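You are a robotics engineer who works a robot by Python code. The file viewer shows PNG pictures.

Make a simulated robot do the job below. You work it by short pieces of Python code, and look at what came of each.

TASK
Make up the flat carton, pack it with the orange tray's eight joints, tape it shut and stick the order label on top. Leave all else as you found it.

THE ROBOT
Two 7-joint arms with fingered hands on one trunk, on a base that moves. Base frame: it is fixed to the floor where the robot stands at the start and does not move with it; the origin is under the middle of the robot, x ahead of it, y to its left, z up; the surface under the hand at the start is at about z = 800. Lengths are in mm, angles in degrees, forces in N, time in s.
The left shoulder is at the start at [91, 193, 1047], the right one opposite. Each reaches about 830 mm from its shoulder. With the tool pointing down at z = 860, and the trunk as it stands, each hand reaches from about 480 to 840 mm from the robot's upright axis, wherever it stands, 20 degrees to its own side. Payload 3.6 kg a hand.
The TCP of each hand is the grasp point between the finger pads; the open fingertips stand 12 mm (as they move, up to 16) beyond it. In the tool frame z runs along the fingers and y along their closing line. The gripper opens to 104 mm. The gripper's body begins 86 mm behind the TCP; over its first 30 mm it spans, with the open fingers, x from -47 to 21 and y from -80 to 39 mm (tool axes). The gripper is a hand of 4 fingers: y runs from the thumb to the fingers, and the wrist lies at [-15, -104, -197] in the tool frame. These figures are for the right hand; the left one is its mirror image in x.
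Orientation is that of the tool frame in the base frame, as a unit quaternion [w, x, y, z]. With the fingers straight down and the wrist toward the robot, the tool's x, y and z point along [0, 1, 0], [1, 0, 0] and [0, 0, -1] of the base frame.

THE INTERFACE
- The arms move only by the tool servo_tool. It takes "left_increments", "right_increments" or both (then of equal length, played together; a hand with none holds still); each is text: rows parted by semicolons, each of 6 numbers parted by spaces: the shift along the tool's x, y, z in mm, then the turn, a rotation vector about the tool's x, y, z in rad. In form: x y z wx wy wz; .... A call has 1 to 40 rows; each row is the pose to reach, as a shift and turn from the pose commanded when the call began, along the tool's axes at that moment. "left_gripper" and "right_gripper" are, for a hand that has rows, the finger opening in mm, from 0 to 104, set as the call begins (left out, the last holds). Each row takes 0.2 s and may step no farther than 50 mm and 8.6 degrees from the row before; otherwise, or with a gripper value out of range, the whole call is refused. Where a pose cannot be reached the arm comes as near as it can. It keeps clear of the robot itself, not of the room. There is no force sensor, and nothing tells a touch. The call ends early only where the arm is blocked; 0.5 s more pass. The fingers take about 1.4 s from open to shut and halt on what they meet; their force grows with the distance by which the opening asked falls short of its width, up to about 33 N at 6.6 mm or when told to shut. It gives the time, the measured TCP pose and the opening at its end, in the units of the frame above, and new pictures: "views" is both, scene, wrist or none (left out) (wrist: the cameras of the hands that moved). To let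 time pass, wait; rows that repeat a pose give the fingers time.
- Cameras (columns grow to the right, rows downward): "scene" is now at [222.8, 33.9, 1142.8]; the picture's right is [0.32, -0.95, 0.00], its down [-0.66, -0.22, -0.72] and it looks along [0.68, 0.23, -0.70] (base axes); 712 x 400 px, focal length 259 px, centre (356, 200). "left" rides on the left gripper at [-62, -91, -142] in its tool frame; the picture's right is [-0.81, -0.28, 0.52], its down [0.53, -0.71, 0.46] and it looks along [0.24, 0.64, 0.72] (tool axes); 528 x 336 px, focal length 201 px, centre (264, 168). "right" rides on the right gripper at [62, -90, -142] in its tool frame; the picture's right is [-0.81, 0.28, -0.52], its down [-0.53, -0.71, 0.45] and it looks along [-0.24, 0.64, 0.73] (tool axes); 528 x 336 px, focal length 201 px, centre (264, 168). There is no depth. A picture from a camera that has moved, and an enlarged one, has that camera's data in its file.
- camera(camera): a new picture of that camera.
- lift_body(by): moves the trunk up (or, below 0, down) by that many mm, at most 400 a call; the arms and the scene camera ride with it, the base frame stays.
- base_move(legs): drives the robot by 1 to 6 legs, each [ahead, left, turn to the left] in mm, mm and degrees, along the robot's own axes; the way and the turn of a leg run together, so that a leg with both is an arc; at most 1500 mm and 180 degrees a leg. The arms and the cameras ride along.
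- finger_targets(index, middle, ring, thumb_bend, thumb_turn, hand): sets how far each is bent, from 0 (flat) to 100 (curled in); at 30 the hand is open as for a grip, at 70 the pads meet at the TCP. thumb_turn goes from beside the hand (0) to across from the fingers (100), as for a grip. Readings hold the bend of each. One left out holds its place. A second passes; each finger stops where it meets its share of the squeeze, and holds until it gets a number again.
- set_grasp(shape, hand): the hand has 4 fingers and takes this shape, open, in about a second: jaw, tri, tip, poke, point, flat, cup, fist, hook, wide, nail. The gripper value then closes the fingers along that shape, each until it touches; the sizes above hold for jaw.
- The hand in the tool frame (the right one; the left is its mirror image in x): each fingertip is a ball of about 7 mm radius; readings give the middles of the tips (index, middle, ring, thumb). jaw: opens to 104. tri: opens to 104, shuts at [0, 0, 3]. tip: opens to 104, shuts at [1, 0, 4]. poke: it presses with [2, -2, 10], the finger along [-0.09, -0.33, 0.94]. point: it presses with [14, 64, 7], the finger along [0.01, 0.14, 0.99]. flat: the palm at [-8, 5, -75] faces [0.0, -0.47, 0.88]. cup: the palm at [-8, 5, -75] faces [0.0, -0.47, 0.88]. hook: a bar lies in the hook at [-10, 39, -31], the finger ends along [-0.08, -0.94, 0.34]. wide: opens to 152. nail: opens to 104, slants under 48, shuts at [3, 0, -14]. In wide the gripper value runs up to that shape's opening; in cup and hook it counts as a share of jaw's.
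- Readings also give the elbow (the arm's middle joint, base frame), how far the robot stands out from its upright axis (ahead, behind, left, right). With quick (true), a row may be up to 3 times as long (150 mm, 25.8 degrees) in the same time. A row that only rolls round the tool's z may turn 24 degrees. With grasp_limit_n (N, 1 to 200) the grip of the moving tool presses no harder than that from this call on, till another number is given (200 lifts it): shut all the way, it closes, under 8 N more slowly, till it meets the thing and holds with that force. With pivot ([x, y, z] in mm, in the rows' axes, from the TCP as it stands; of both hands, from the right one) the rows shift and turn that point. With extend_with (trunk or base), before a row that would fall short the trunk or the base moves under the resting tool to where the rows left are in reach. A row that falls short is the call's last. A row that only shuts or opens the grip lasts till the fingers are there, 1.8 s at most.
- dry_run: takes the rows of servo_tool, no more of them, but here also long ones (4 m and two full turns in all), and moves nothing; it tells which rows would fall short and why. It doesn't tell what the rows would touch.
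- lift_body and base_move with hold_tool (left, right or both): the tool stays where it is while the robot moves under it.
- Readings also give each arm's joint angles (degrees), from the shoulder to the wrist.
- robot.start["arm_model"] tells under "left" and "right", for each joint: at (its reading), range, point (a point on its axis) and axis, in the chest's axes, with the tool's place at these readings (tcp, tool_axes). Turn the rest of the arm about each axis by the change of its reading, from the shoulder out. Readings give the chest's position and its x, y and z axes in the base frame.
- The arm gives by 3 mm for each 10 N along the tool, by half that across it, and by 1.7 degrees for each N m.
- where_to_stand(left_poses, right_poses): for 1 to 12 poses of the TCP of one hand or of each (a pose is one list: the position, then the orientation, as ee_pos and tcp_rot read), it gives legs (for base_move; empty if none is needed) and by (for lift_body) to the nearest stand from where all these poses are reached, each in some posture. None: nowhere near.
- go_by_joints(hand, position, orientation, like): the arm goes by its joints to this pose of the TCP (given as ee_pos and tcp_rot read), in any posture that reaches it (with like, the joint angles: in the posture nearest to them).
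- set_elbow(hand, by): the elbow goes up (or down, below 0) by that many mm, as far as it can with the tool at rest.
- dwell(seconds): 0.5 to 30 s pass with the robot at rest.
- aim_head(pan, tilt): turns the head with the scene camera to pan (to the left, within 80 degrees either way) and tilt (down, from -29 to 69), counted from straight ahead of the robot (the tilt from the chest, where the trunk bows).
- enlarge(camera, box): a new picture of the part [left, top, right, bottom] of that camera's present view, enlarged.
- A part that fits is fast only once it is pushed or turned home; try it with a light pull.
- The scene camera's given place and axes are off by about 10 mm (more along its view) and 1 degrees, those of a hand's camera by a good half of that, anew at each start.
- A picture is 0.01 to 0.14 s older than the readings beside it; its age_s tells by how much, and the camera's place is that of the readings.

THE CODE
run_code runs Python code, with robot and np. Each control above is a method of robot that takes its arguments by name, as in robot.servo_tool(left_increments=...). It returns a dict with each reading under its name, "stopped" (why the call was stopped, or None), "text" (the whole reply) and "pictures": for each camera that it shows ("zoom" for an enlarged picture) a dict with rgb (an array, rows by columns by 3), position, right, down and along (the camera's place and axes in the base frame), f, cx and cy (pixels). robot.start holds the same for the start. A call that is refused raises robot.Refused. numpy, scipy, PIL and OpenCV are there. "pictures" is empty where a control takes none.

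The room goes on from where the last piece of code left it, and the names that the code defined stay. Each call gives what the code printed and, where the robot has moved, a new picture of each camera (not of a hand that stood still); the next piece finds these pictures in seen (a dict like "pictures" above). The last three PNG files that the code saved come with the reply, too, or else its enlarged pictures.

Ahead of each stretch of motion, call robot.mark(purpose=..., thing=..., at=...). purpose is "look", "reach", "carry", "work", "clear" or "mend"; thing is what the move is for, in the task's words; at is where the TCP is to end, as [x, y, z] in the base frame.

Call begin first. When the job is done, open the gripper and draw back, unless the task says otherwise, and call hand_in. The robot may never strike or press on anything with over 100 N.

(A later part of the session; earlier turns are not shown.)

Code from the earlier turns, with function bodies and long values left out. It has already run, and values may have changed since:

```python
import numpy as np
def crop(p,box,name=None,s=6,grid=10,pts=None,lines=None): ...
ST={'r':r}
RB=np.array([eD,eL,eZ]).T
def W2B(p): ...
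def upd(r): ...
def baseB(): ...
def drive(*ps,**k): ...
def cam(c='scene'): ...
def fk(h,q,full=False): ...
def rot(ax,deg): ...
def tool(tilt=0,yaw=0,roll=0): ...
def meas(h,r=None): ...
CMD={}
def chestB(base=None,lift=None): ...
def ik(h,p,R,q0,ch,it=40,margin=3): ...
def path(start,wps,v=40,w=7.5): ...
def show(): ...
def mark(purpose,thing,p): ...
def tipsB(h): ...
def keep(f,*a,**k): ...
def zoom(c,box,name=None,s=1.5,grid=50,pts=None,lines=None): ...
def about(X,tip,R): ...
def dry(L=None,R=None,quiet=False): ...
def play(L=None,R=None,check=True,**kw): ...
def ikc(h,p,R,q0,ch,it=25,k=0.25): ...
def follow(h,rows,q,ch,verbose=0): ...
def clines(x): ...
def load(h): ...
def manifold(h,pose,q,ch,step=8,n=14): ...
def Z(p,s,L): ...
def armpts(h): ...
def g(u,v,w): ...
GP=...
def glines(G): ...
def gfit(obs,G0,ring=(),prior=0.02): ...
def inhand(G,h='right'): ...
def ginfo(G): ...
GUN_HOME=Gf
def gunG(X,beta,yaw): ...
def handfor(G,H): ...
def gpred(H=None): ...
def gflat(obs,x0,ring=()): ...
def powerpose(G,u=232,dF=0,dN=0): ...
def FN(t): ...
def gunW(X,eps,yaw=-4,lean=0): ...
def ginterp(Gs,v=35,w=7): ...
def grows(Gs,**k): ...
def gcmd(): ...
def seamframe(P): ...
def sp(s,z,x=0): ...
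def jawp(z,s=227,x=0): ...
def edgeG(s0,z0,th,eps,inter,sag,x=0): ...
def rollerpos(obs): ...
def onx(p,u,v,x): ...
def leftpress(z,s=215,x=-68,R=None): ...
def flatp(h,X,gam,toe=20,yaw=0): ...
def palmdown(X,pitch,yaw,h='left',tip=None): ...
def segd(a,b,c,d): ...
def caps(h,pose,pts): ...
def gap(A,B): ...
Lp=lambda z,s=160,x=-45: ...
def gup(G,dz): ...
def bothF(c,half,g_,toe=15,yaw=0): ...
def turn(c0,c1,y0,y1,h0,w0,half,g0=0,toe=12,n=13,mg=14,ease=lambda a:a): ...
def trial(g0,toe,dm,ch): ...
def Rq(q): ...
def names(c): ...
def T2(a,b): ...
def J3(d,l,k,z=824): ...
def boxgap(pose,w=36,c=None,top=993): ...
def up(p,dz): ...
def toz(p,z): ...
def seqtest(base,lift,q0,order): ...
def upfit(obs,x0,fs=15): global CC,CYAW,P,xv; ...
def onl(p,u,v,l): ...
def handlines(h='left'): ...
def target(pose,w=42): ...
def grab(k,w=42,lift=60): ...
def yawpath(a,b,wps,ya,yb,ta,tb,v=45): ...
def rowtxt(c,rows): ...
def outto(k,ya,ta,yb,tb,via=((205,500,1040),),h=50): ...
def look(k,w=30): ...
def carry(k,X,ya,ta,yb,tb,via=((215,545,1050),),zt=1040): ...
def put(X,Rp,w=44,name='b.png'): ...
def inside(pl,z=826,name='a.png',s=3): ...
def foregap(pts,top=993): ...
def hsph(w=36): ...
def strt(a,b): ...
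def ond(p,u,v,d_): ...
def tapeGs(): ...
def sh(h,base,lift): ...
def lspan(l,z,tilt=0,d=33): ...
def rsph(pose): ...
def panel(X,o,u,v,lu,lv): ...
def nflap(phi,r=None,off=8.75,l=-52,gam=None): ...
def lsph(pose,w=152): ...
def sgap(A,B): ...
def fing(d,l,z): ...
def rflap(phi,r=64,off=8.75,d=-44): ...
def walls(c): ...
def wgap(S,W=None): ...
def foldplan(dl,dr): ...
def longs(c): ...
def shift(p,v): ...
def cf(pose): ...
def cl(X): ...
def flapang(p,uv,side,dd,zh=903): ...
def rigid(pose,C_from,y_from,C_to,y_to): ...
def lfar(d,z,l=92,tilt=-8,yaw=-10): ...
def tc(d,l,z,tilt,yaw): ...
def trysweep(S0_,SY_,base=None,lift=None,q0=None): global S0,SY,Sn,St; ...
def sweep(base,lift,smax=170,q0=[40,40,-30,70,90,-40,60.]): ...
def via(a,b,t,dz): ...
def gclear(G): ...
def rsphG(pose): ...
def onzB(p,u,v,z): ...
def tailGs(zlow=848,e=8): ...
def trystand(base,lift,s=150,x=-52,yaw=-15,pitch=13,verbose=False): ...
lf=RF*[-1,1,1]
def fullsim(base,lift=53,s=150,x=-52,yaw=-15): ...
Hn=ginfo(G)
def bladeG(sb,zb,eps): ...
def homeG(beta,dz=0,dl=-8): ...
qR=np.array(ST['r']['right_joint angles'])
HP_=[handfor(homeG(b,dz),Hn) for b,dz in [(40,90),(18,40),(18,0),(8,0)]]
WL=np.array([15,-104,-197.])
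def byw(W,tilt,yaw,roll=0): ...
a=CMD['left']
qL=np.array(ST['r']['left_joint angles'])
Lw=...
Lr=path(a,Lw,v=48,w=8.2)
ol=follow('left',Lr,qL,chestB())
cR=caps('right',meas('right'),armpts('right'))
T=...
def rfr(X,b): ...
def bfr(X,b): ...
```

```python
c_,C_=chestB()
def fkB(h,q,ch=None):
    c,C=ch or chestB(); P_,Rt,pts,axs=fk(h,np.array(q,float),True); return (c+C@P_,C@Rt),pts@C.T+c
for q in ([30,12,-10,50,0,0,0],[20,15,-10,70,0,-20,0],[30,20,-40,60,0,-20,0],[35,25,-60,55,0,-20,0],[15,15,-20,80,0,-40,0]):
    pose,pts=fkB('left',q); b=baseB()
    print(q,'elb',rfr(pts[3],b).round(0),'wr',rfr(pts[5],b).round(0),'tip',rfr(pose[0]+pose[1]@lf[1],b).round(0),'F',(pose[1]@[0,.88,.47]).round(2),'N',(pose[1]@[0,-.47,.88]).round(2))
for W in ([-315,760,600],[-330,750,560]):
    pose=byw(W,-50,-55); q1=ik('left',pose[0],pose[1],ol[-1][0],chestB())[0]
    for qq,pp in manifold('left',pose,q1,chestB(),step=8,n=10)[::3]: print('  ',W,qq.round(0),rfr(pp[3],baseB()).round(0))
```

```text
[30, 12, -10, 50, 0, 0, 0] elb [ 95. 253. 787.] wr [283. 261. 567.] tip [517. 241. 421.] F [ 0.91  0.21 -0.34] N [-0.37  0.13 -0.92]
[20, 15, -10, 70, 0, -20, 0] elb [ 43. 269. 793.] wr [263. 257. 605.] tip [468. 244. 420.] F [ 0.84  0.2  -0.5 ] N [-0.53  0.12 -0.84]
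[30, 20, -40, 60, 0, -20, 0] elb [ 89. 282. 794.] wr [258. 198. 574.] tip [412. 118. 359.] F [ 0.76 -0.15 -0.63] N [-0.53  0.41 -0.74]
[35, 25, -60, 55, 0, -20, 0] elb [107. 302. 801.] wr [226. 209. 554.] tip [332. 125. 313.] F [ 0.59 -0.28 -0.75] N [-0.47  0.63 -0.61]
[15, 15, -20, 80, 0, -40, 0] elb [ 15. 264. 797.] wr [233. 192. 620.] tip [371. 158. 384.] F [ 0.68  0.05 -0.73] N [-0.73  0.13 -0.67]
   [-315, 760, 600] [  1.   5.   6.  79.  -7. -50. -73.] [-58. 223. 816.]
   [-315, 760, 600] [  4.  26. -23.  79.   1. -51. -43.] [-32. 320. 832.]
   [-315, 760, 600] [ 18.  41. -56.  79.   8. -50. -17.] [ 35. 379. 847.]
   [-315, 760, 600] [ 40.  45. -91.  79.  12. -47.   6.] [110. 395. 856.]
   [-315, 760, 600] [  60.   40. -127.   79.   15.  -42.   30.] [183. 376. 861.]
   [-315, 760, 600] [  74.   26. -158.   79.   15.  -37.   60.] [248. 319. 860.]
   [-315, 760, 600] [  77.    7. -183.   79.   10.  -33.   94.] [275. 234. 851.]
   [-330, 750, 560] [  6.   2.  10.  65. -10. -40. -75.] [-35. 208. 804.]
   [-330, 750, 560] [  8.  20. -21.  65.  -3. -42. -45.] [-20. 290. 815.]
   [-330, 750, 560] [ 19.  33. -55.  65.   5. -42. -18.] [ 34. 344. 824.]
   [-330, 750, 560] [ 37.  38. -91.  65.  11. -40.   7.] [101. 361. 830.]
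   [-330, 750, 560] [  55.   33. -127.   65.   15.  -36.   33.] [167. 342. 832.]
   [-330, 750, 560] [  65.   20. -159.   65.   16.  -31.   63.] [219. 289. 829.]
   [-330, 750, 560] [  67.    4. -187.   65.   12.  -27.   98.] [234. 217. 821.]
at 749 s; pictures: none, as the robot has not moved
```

```python
BG=np.array([-302.,700,50]); b0=baseB()
def tostand(pose,bfrom,bto):
    Rz=rot([0,0,1],bto[2]-bfrom[2]); return bfr(rfr(pose[0],bfrom),bto),Rz@pose[1]
Gc_new=gunG([120,1015,975],55,-0.7); Gc=tostand(Gc_new,BG,b0); print(Gc[0].round(0))
Rr=grows([gcmd(),Gc],v=30); orr=follow('right',Rr,qR,chestB()); print(len(Rr),orr[-1][0].round(0),orr[-1][3][3].round(0),orr[-1][3][5].round(0),max(o[1] for o in orr))
Lw=[shift(a,[-6,3,17]),byw([-125,455,980],24,-38),byw([-75,610,945],20,-55),byw([-115,760,890],5,-50),byw([-225,800,770],-25,-28),byw([-315,760,605],-50,0)]
Lr=path(a,Lw,v=48,w=8.2); ol=follow('left',Lr,qL,chestB())
for p_,o in list(zip(Lr,ol))[::2]+[(Lr[-1],ol[-1])]:
    T=p_[0]+lf@p_[1].T
    print('tip',T[1].round(0),'cam',(p_[0]+p_[1]@[-64,-97,-149]).round(0),'err %.0f'%o[1],o[0].round(0),'elb',o[3][3].round(0))
print(rfr(ol[-1][3][3],b0).round(0),bfr(rfr(ol[-1][3][3],b0),BG).round(0))
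print(len(Lr)); dry(Lr,Rr)
```

```text
[172. 531. 975.]
9 [ 116.   66.  -54.  107. -102.   56.  139.] [  28.  110. 1093.] [ 171.  316. 1238.] 0.005238611388006913
tip [107. 336. 919.] cam [-144.  326.  938.] err 0 [ 70.  -9. -91. 121. -20. -96.  60.] elb [-141.  671.  851.]
tip [ 91. 303. 908.] cam [-153.  361.  938.] err 0 [ 73.  -3. -88. 124.  -7. -84.  52.] elb [-136.  705.  856.]
tip [ 78. 323. 885.] cam [-146.  434.  927.] err 0 [ 78.  10. -85. 129.  10. -68.  44.] elb [-140.  781.  874.]
tip [ 69. 395. 850.] cam [-127.  546.  902.] err 0 [ 86.  31. -87. 129.  31. -45.  30.] elb [-171.  883.  925.]
tip [ 52. 470. 802.] cam [-144.  608.  880.] err 0 [ 86.  44. -90. 132.  35. -40.  24.] elb [-221.  930.  947.]
tip [ 35. 546. 755.] cam [-161.  670.  856.] err 0 [ 87.  55. -94. 131.  41. -35.  15.] elb [-269.  961.  975.]
tip [  3. 608. 696.] cam [-190.  706.  827.] err 0 [ 83.  63. -96. 129.  40. -35.  13.] elb [-310.  971.  984.]
tip [-45. 659. 625.] cam [-227.  717.  790.] err 0 [ 74.  67. -95. 127.  32. -39.  20.] elb [-341.  970.  978.]
tip [-98. 713. 555.] cam [-260.  730.  747.] err 0 [ 65.  68. -95. 121.  25. -42.  27.] elb [-361.  966.  970.]
tip [-160.  744.  481.] cam [-290.  722.  696.] err 0 [ 57.  64. -95. 113.  21. -44.  36.] elb [-370.  952.  943.]
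tip [-235.  750.  404.] cam [-319.  697.  636.] err 0 [ 48.  56. -94. 100.  21. -45.  46.] elb [-376.  924.  902.]
tip [-316.  755.  329.] cam [-347.  681.  569.] err 0 [ 40.  46. -93.  81.  27. -42.  50.] elb [-381.  883.  860.]
tip [-316.  755.  329.] cam [-347.  681.  569.] err 0 [ 40.  46. -93.  81.  27. -42.  50.] elb [-381.  883.  860.]
[112. 398. 860.] [-535. 1042.  860.]
23
every row is in reach
at 749 s; pictures: scene
```

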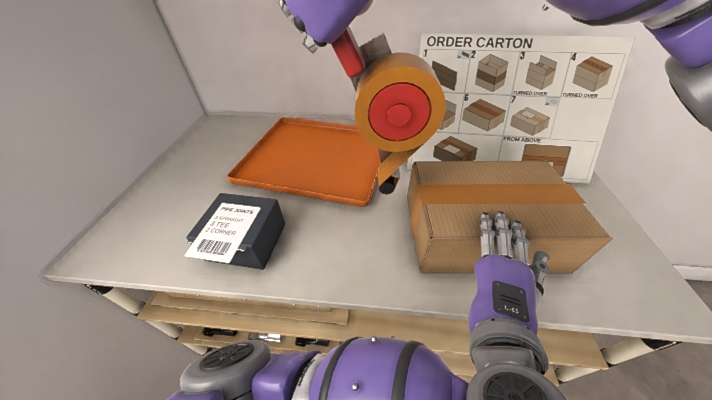

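```python
BG=np.array([-302.,680,52])
Gc=tostand(Gc_new,BG,b0); Rr=grows([gcmd(),Gc],v=30)
def byt(T,tilt,yaw): return about(T,lf[1],tool(tilt,yaw))
Lw=[shift(a,[-6,3,18]),byt([42,335,926],25,-48),byt([10,430,875],18,-72),byt([-35,540,800],5,-72),byt([-75,640,640],-20,-55),byt([-180,740,450],-40,-25),byw([-320,755,575],-50,0)]
Lr=path(a,Lw,v=48,w=8.2); ol=follow('left',Lr,qL,chestB())
def boxd(X,lo,hi): return np.linalg.norm(np.maximum(np.maximum(np.array(lo)-X,X-np.array(hi)),0))
def lflat(pose):
    p,R=pose; m=np.array([-1,1,1.]); return [(p+R@(((c-p)@R)*m),r) for c,r in rsph(pose)]
def envgap(S): return (round(min(boxd(cl(c),[-92,-132,801],[92,132,906])-r for c,r in S)),round(min(boxd(c,[0,-3,0],[600,1112,801])-r for c,r in S)),round(min(boxd(c,[18,711,801],[160,835,876])-r for c,r in S)))
for p_,o in list(zip(Lr,ol))[::2]+[(Lr[-1],ol[-1])]:
    print('tip',(p_[0]+p_[1]@lf[1]).round(0),envgap(lflat(p_)),'err %.0f'%o[1],o[0].round(0),'elb',o[3][3].round(0))
print([min(envgap(lflat(p_))) for p_ in Lr])
print(rfr(ol[-1][3][3],b0).round(0),bfr(rfr(ol[-1][3][3],b0),BG).round(0))
print(len(Lr)); dry(Lr,Rr)
```

```text
tip [107. 336. 920.] (6, 110, 312) err 0 [ 70.  -9. -91. 121. -20. -96.  60.] elb [-140.  671.  852.]
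tip [ 85. 334. 922.] (9, 113, 275) err 0 [ 72.   1. -87. 130.  -9. -87.  53.] elb [-142.  723.  854.]
tip [ 57. 334. 925.] (13, 116, 242) err 0 [ 77.  10. -84. 137.   6. -76.  46.] elb [-141.  776.  871.]
tip [ 35. 358. 913.] (15, 105, 192) err 0 [ 84.  23. -82. 139.  24. -60.  37.] elb [-152.  848.  908.]
tip [ 19. 405. 888.] (21, 79, 125) err 0 [ 95.  38. -87. 136.  50. -40.  16.] elb [-176.  917.  971.]
tip [ -5. 466. 850.] (58, 42, 80) err 0 [103.  49. -96. 134.  73. -34.  -9.] elb [-212.  955. 1015.]
tip [-35. 540. 800.] (133, 8, 71) err 0 [ 103.   61. -100.  135.   79.  -38.  -23.] elb [-271.  979. 1030.]
tip [-53. 587. 720.] (197, 28, 83) err 0 [  96.   63. -102.  136.   59.  -46.   -7.] elb [-292.  979. 1014.]
tip [-75. 640. 640.] (284, 52, 120) err 0 [  88.   63. -103.  133.   45.  -54.    5.] elb [-303.  973.  992.]
tip [-113.  678.  563.] (353, 93, 163) err 0 [  76.   62. -103.  126.   34.  -56.   18.] elb [-320.  964.  964.]
tip [-156.  719.  487.] (397, 140, 214) err 0 [  66.   59. -101.  115.   29.  -55.   29.] elb [-333.  949.  935.]
tip [-207.  742.  420.] (442, 194, 276) err 0 [ 57.  54. -99. 103.  26. -52.  38.] elb [-345.  929.  905.]
tip [-262.  746.  359.] (480, 253, 345) err 0 [ 48.  49. -97.  89.  26. -46.  45.] elb [-361.  900.  873.]
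tip [-321.  750.  299.] (525, 300, 416) err 0 [ 40.  41. -94.  70.  29. -37.  49.] elb [-373.  860.  840.]
tip [-321.  750.  299.] (525, 300, 416) err 0 [ 40.  41. -94.  70.  29. -37.  49.] elb [-373.  860.  840.]
[6, 8, 9, 10, 13, 21, 15, 17, 21, 28, 42, 21, 8, 18, 28, 40, 52, 72, 93, 116, 140, 166, 194, 223, 253, 277, 300]
[112. 374. 840.] [-528.  998.  840.]
27
every row is in reach
at 749 s; pictures: scene
```

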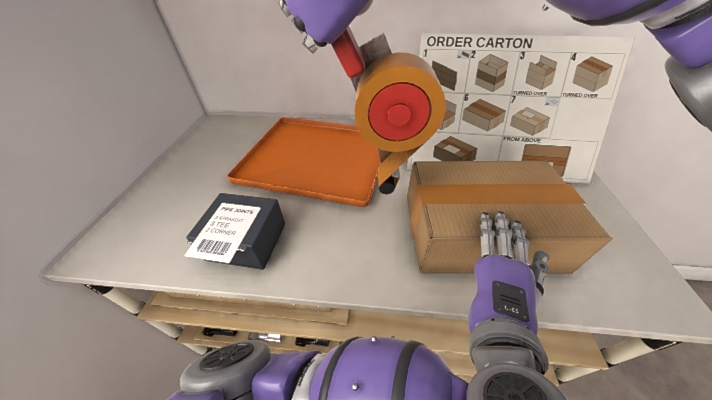

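```python
Lw=[shift(a,[-6,3,20]),byt([40,335,930],25,-48),byt([4,430,880],18,-73),byt([-48,535,805],5,-75),byt([-80,640,640],-20,-56),byt([-180,740,450],-40,-25),byw([-320,755,575],-50,0)]
Lr=path(a,Lw,v=48,w=8.2); print([min(envgap(lflat(p_))) for p_ in Lr][:16])
mark('clear','taped carton',Lr[-1][0])
play(Lr,Rr); show(); print(ST['r']['stands out'],ST['r']['right_bend'])
print(bfr(rfr(W2B(ST['r']['left_elbow']),b0),BG).round(0))
pz=zoom('scene',[380,140,640,300],'g.png',s=2,lines=clines(xv)[:6])
```

```text
[8, 10, 12, 14, 17, 25, 20, 21, 26, 33, 48, 27, 21, 28, 37, 46]
left [-404.78  741.42  367.3 ] off [ 0.23  1.82 -2.2 ] 0.3 deg w 0.0 q [  49.   39. -111.   69.   30.  -32.   60.] elb [-342.  863.  845.]
right [ 327.89  430.41 1118.5 ] off [-0.51  2.67 -1.01] 0.2 deg w 22.0 q [ 119.   66.  -58.  106. -103.   54.  141.] elb [  25.  111. 1101.]
base [-350.67  470.11   19.89] lift 52.0 t 755.7
[636.0, 279.0, 440.0, 542.0] [91.0, 95.0, 91.0, 84.0, 92.0]
[-504. 1018.  845.]
at 756 s; pictures: scene, right, left, g.png
```

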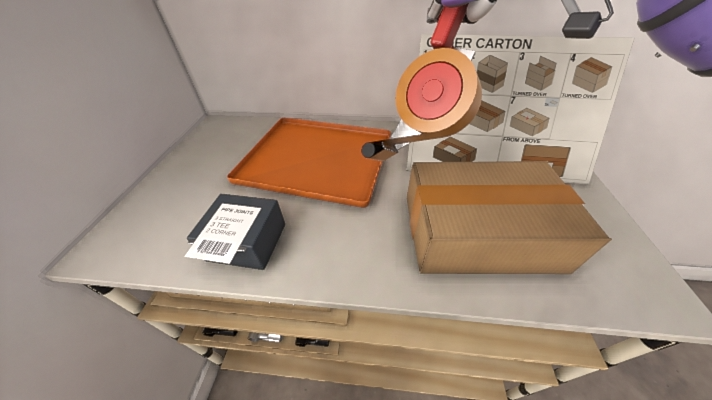

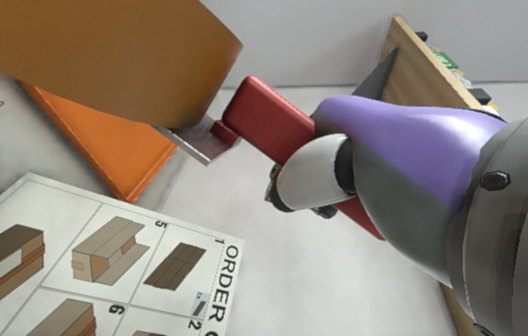

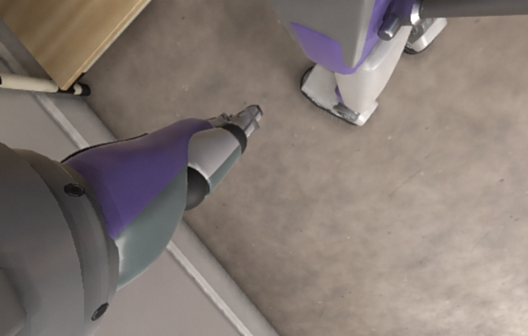

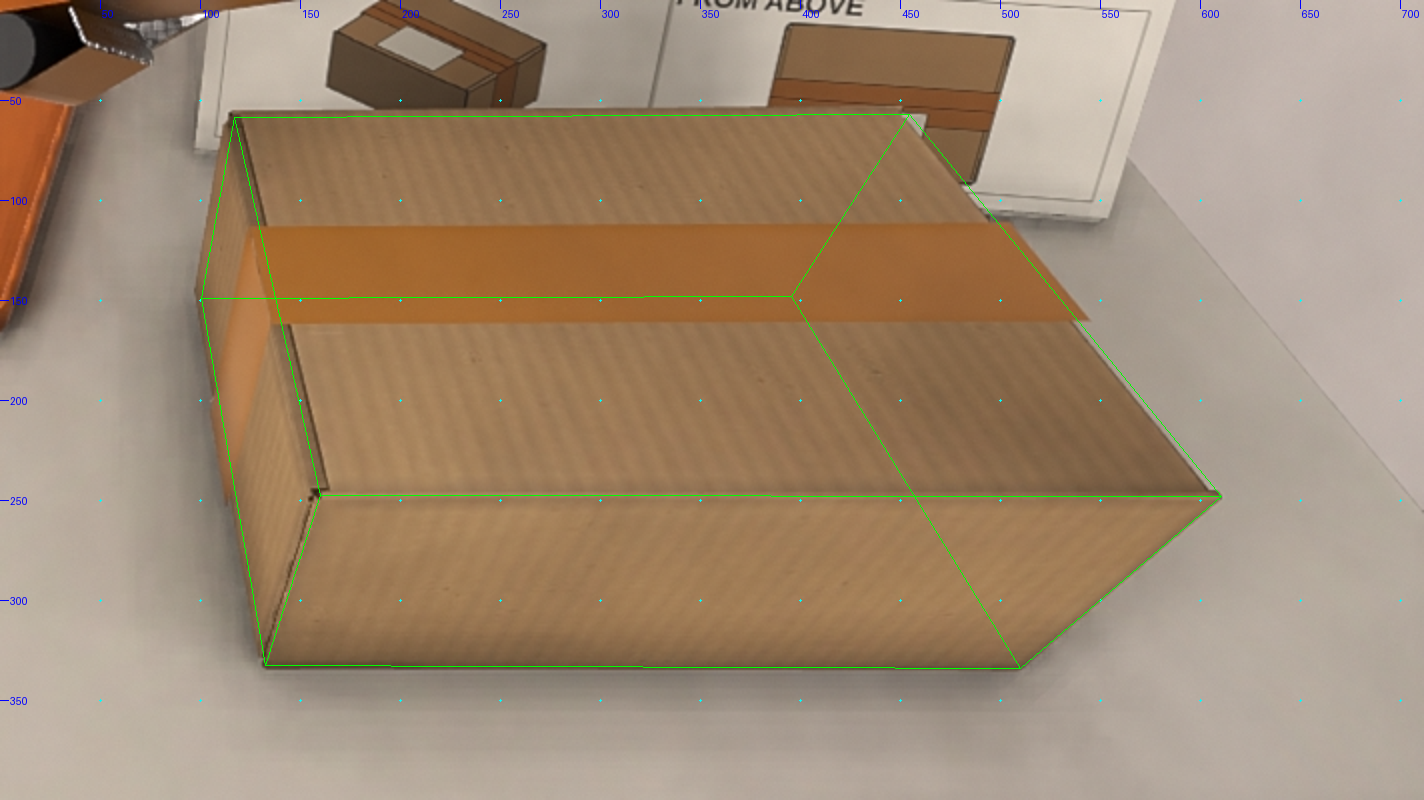

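```python
mark('carry','tape gun',handfor(Gc_new,Hn)[0])
keep(drive,BG); show(); print(ST['r']['stopped'])
print('gun pred',gpred()[0].round(0))
pz=zoom('scene',[230,40,560,260],'g.png',s=2,lines=glines(gpred())+glines(homeG(0)))
pr=cam('right'); crop(pr,(0,0,528,336),'r.png',2,50)
```

```text
legs [[164.8, 143.2, 32.11]] -> base [-300.26  674.89   52.32]
left [-491.25  879.17  367.7 ] off [ 0.44  0.71 -0.97] 0.1 deg w 0.0 q [  49.   39. -111.   69.   30.  -32.   60.] elb [-505. 1017.  845.]
right [ 292.34 1007.7  1119.3 ] off [-0.8  -0.51 -0.24] 0.1 deg w 22.0 q [ 119.   67.  -58.  107. -103.   54.  141.] elb [ 213.  575. 1099.]
base [-300.26  674.89   52.32] lift 52.0 t 758.0
None
gun pred [ 116. 1017.  974.]
at 758 s; pictures: scene, right, left, g.png, r.png
```

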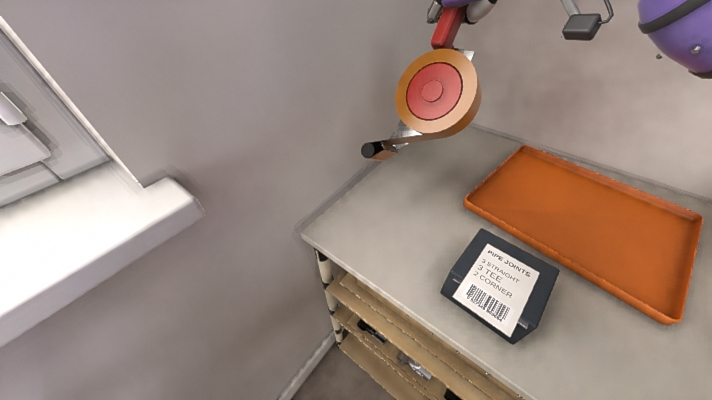

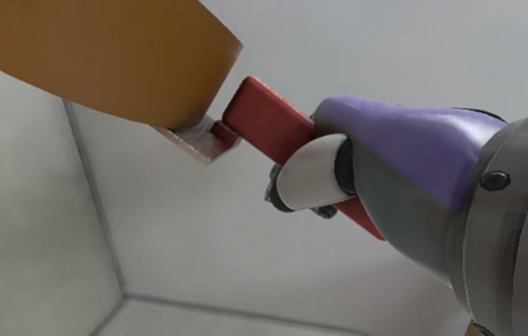

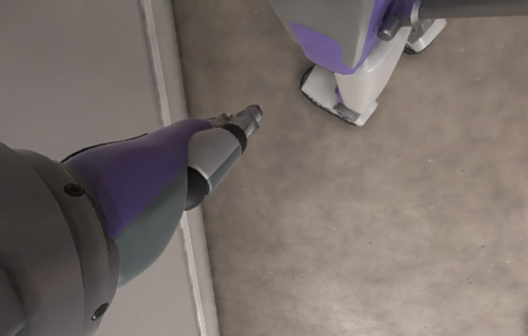

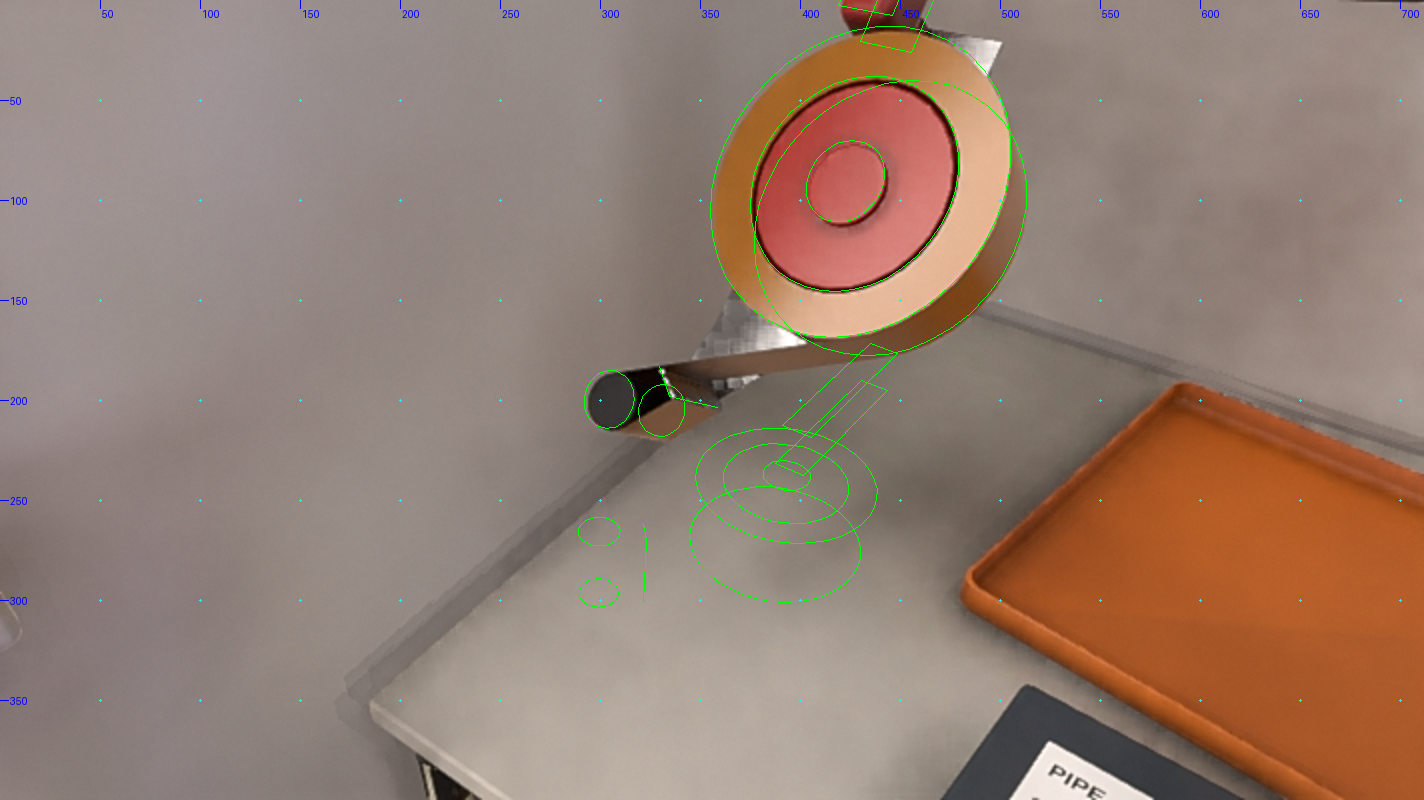

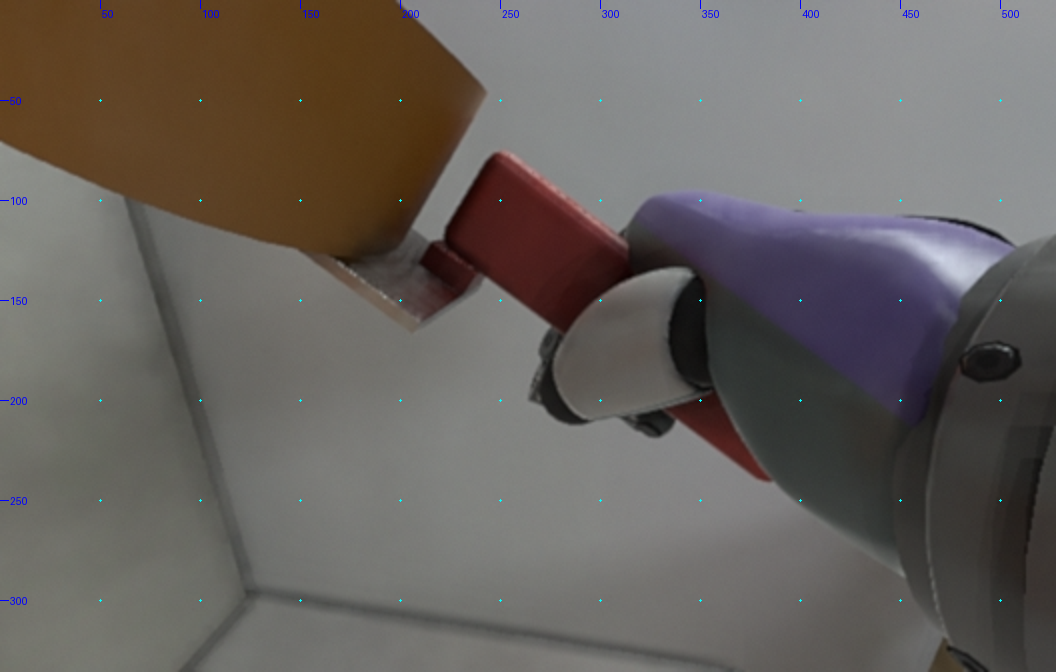

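```python
print('bench corner',onzB(pz,372/2,706/2,801).round(0),'tray FL',onzB(pz,966/2,578/2,823).round(0))
def homeG(beta,dz=0,dl=-10):
    G=gunG([0,0,0],beta,-0.7); return np.array([121,1067+dl,801.5+dz])-G[1]@g(-12,0,-26),G[1]
TH=np.array([[0,-8,3],[0,-35,6],[0,-60,2],[1.6,-69.4,-1.7],[0,-85,-16.]]); FI=np.array([[x_,y_,z_] for x_ in (6,-11,-28) for y_,z_ in [(-8,-10),(7,4),(33,8),(59,3)]],float)
for b in (20,19,18,17):
    p_=handfor(homeG(b),Hn); print(b,p_[0].round(0),'thumb z',(p_[0]+TH@p_[1].T)[:,2].round(0)-7,'finger z',(p_[0]+FI@p_[1].T)[:,2].min().round(0)-7,'l max',(p_[0]+FI@p_[1].T)[:,1].round(0)[:4]+7)
Gs=[gcmd(),homeG(32,45),homeG(20,12)+(14,),homeG(20,0)+(5,)]
rows=grows(Gs,v=30); out=follow('right',rows,np.array(ST['r']['right_joint angles']),chestB(),verbose=3); dry(None,rows)
```

```text
bench corner [   1. 1108.  801.] tray FL [269. 883. 823.]
20 [ 351. 1047.  848.] thumb z [835. 822. 816. 815. 822.] finger z 839.0 l max [1041. 1061. 1085. 1105.]
19 [ 351. 1047.  844.] thumb z [831. 818. 812. 811. 817.] finger z 835.0 l max [1041. 1061. 1085. 1105.]
18 [ 352. 1047.  840.] thumb z [827. 814. 807. 806. 813.] finger z 831.0 l max [1041. 1061. 1085. 1105.]
17 [ 353. 1047.  836.] thumb z [823. 810. 803. 802. 808.] finger z 827.0 l max [1041. 1061. 1085. 1105.]
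   0 [ 304. 1016. 1085.] err 0 0 q [ 115.   66.  -59.  104. -101.   50.  140.] elb [ 212.  575. 1091.] wr [ 246.  838. 1207.]
   3 [ 330. 1039.  977.] err 0 0 q [103.  63. -60.  91. -89.  39. 131.] elb [ 211.  592. 1055.] wr [ 302.  861. 1110.]
   6 [ 347. 1047.  887.] err 0 0 q [ 94.  56. -58.  75. -71.  38. 114.] elb [ 205.  617. 1016.] wr [ 348.  869. 1022.]
   9 [ 351. 1047.  852.] err 0 0 q [ 90.  53. -55.  68. -65.  40. 107.] elb [201. 628. 999.] wr [361. 869. 987.]
   10 [ 351. 1047.  848.] err 0 0 q [ 90.  53. -55.  68. -65.  40. 106.] elb [200. 629. 997.] wr [361. 869. 983.]
every row is in reach
at 758 s; pictures: scene
```

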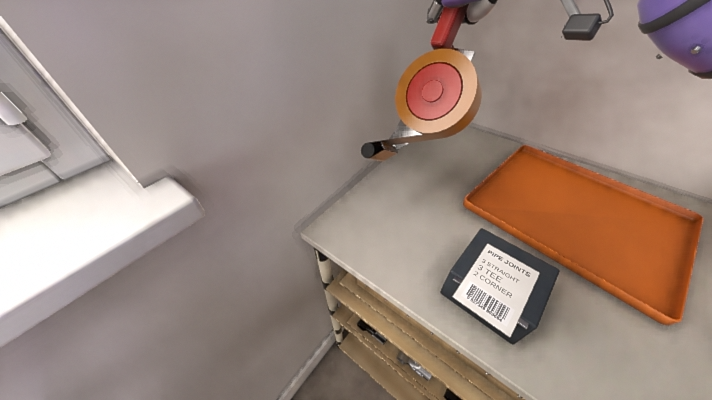

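```python
Gs=[gcmd(),homeG(32,45),homeG(18.5,14)+(14,),homeG(18,0)+(5,)]
rows=grows(Gs,v=30)
mark('carry','tape gun',rows[-1][0])
play(None,rows); show(); print(load('right'),ST['r']['right_bend'])
pz=zoom('scene',[330,90,510,220],'g.png',s=2,lines=glines(gpred())+glines(gunG([133,1067,828],0,-0.7))[:1])
```

```text
left [-491.22  879.39  367.8 ] off [ 0.47  0.93 -0.87] 0.1 deg w 0.0 q [  49.   39. -111.   69.   30.  -32.   60.] elb [-503. 1016.  842.]
right [ 352.77 1046.78  839.6 ] off [ 0.58 -0.25 -0.56] 0.3 deg w 22.0 q [ 89.  51. -54.  65. -63.  42. 105.] elb [202. 638. 992.]
Traceback (most recent call last):
  File "code442", line 4, in <module>
    play(None,rows); show(); print(load('right'),ST['r']['right_bend'])
                     ~~~~^^
  File "code19", line 67, in show
    print('base',baseB(),'lift',curlift(),'t',r['time_s'])
                 ~~~~~^^
  File "code12", line 19, in baseB
    x,y,h=basepose(); q=W2B([x,y,0]); return np.array([q[0],q[1],(h-np.degrees(TH)+180)%360-180])
                                             ~~~~~~~~^^^^^^^^^^^^^^^^^^^^^^^^^^^^^^^^^^^^^^^^^^^^
ValueError: setting an array element with a sequence. The requested array has an inhomogeneous shape after 1 dimensions. The detected shape was (3,) + inhomogeneous part.
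at 761 s; pictures: scene, right
```

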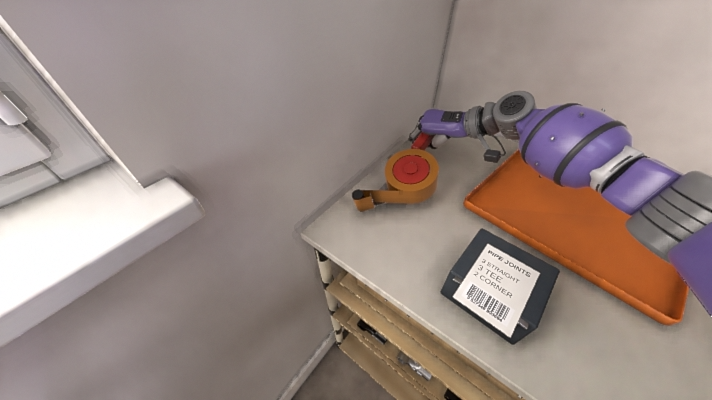

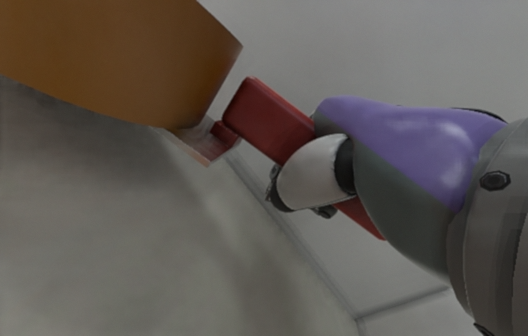

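```python
THB=TH; TH=np.arctan2(RB[1,0],RB[0,0]); print(np.degrees(TH))
show(); print(load('right'),ST['r']['right_bend'])
pz=zoom('scene',[330,100,490,220],'g.png',s=2,lines=glines(gpred()))
pr=cam('right')
```

```text
-19.8
left [-491.22  879.39  367.8 ] off [ 0.47  0.93 -0.87] 0.1 deg w 0.0 q [  49.   39. -111.   69.   30.  -32.   60.] elb [-503. 1016.  842.]
right [ 352.77 1046.78  839.6 ] off [ 0.58 -0.25 -0.56] 0.3 deg w 22.0 q [ 89.  51. -54.  65. -63.  42. 105.] elb [202. 638. 992.]
base [-300.18  675.24   52.34] lift 52.0 t 761.3
[-0.02  0.1   0.13] [91.0, 95.0, 91.0, 85.0, 92.0]
at 761 s; pictures: g.png
```

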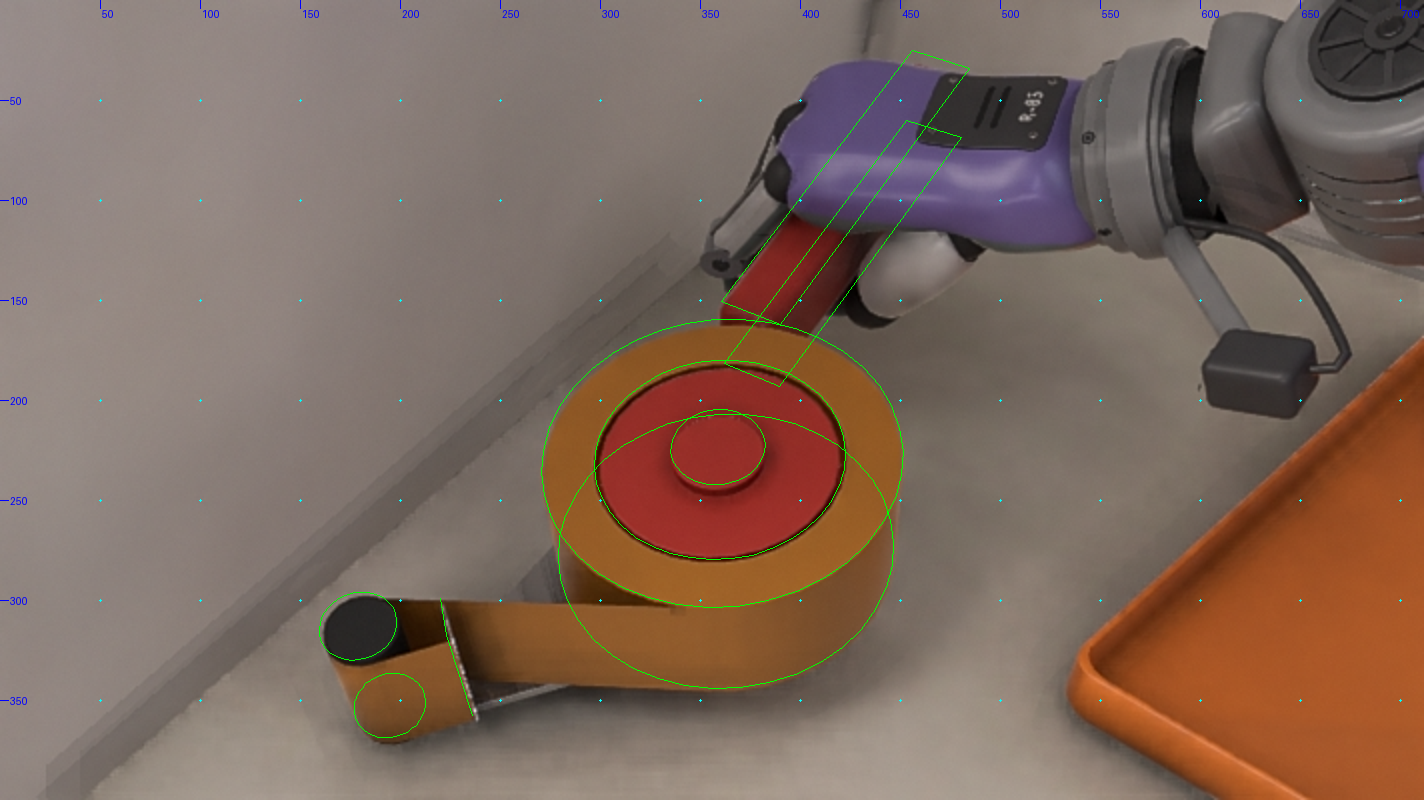

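```python
mark('carry','tape gun',handfor(homeG(16),Hn)[0])
upd(robot.finger_targets(thumb_bend=0,hand='right')); print(ST['r']['right_bend'],tipsB('right').round(0).tolist())
zt=tipsB('right')[3,2]-7; db=float(np.clip((zt-803)/4.3,0,3.5)); print('thumb bottom',zt,'lower by deg',db)
play(None,grows([gcmd(),homeG(18-db,-0.5)],v=4,w=1.5)); print(ST['r']['right_bend'],tipsB('right').round(0).tolist())
upd(robot.finger_targets(index=80,middle=80,ring=80,hand='right')); print(ST['r']['right_bend'],tipsB('right').round(0).tolist())
pz=zoom('scene',[330,100,490,220],'g.png',s=2,lines=glines(gunG([133,1057,828],0,-0.7)))
pr=cam('right'); crop(pr,(0,0,528,336),'r.png',2,50)
```

```text
[91.0, 95.0, 92.0, 0.0, 100.0] [[346.0, 1018.0, 875.0], [360.0, 1013.0, 881.0], [374.0, 1017.0, 885.0], [392.0, 987.0, 824.0]]
thumb bottom 817.303473307617 lower by deg 3.326389141306272
[91.0, 95.0, 92.0, 0.0, 100.0] [[349.0, 1019.0, 862.0], [364.0, 1013.0, 866.0], [377.0, 1017.0, 869.0], [400.0, 990.0, 812.0]]
[83.0, 83.0, 81.0, 0.0, 100.0] [[352.0, 1024.0, 842.0], [365.0, 1026.0, 841.0], [379.0, 1032.0, 849.0], [403.0, 992.0, 816.0]]
at 765 s; pictures: scene, right, g.png, r.png
```

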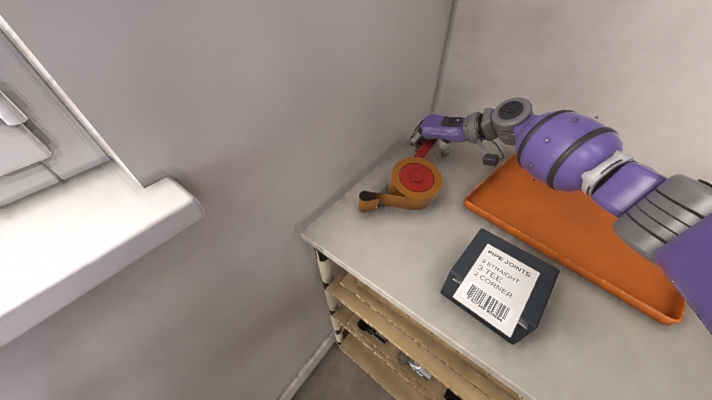

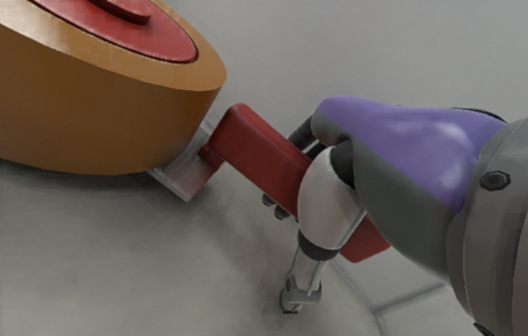

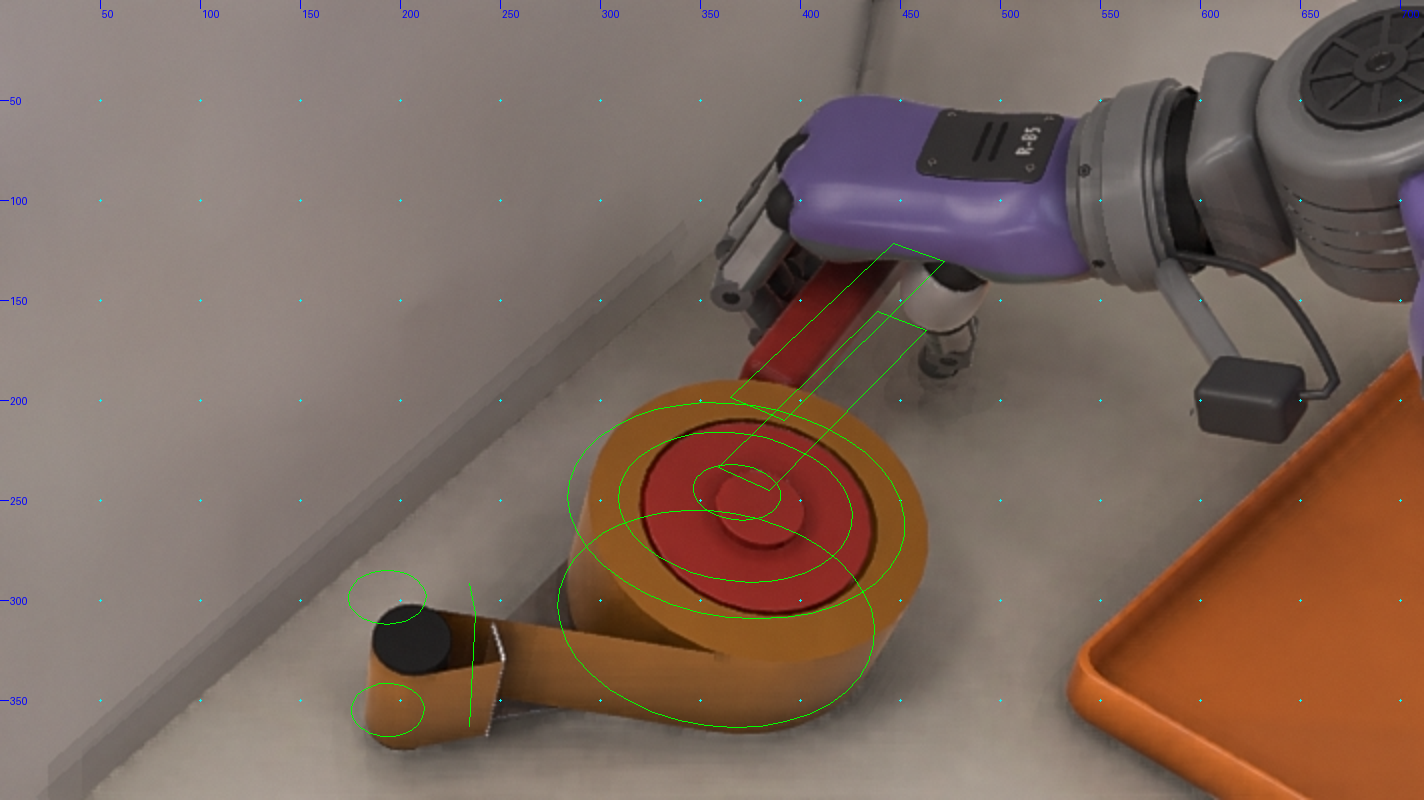

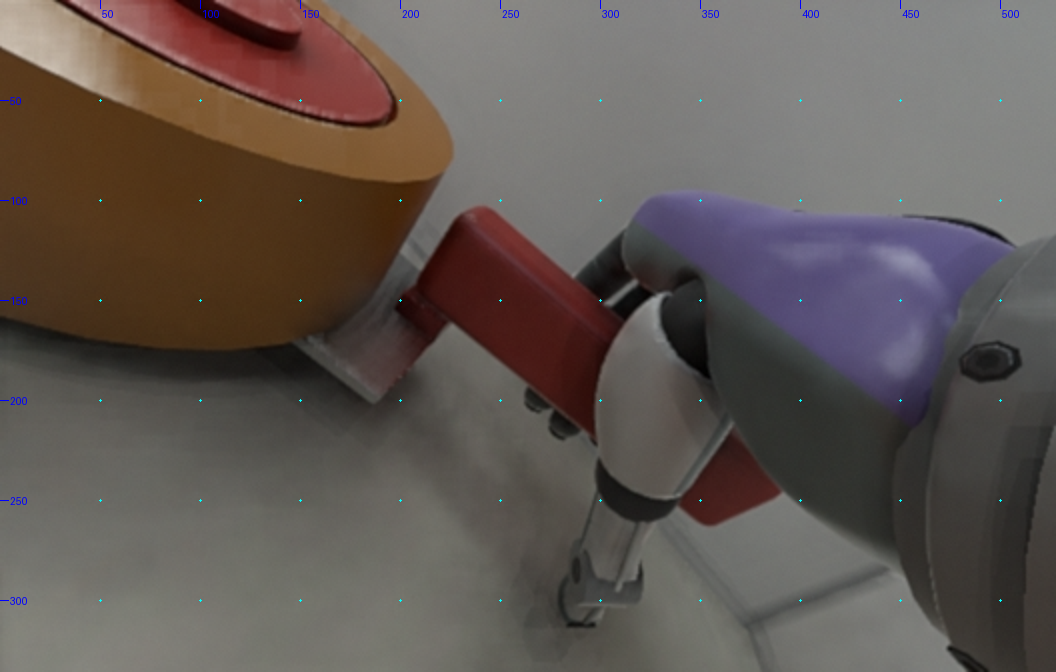

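```python
play(None,[shift(CMD['right'],[0,0,-3]),shift(CMD['right'],[0,0,-6])])
mark('clear','tape gun',CMD['right'][0]+[0,0,110])
upd(robot.finger_targets(index=55,middle=55,ring=55,hand='right')); print(ST['r']['right_bend'],tipsB('right').round(0).tolist())
pr=cam('right'); crop(pr,(0,0,528,336),'r.png',2,50)
pz=zoom('scene',[330,100,490,220],'g.png',s=2,lines=glines(gunG([133,1067,828],0,-0.7)))
```

```text
[56.0, 55.0, 55.0, 0.0, 100.0] [[341.0, 1068.0, 829.0], [358.0, 1074.0, 832.0], [373.0, 1075.0, 839.0], [399.0, 984.0, 808.0]]
at 767 s; pictures: scene, right, r.png, g.png
```

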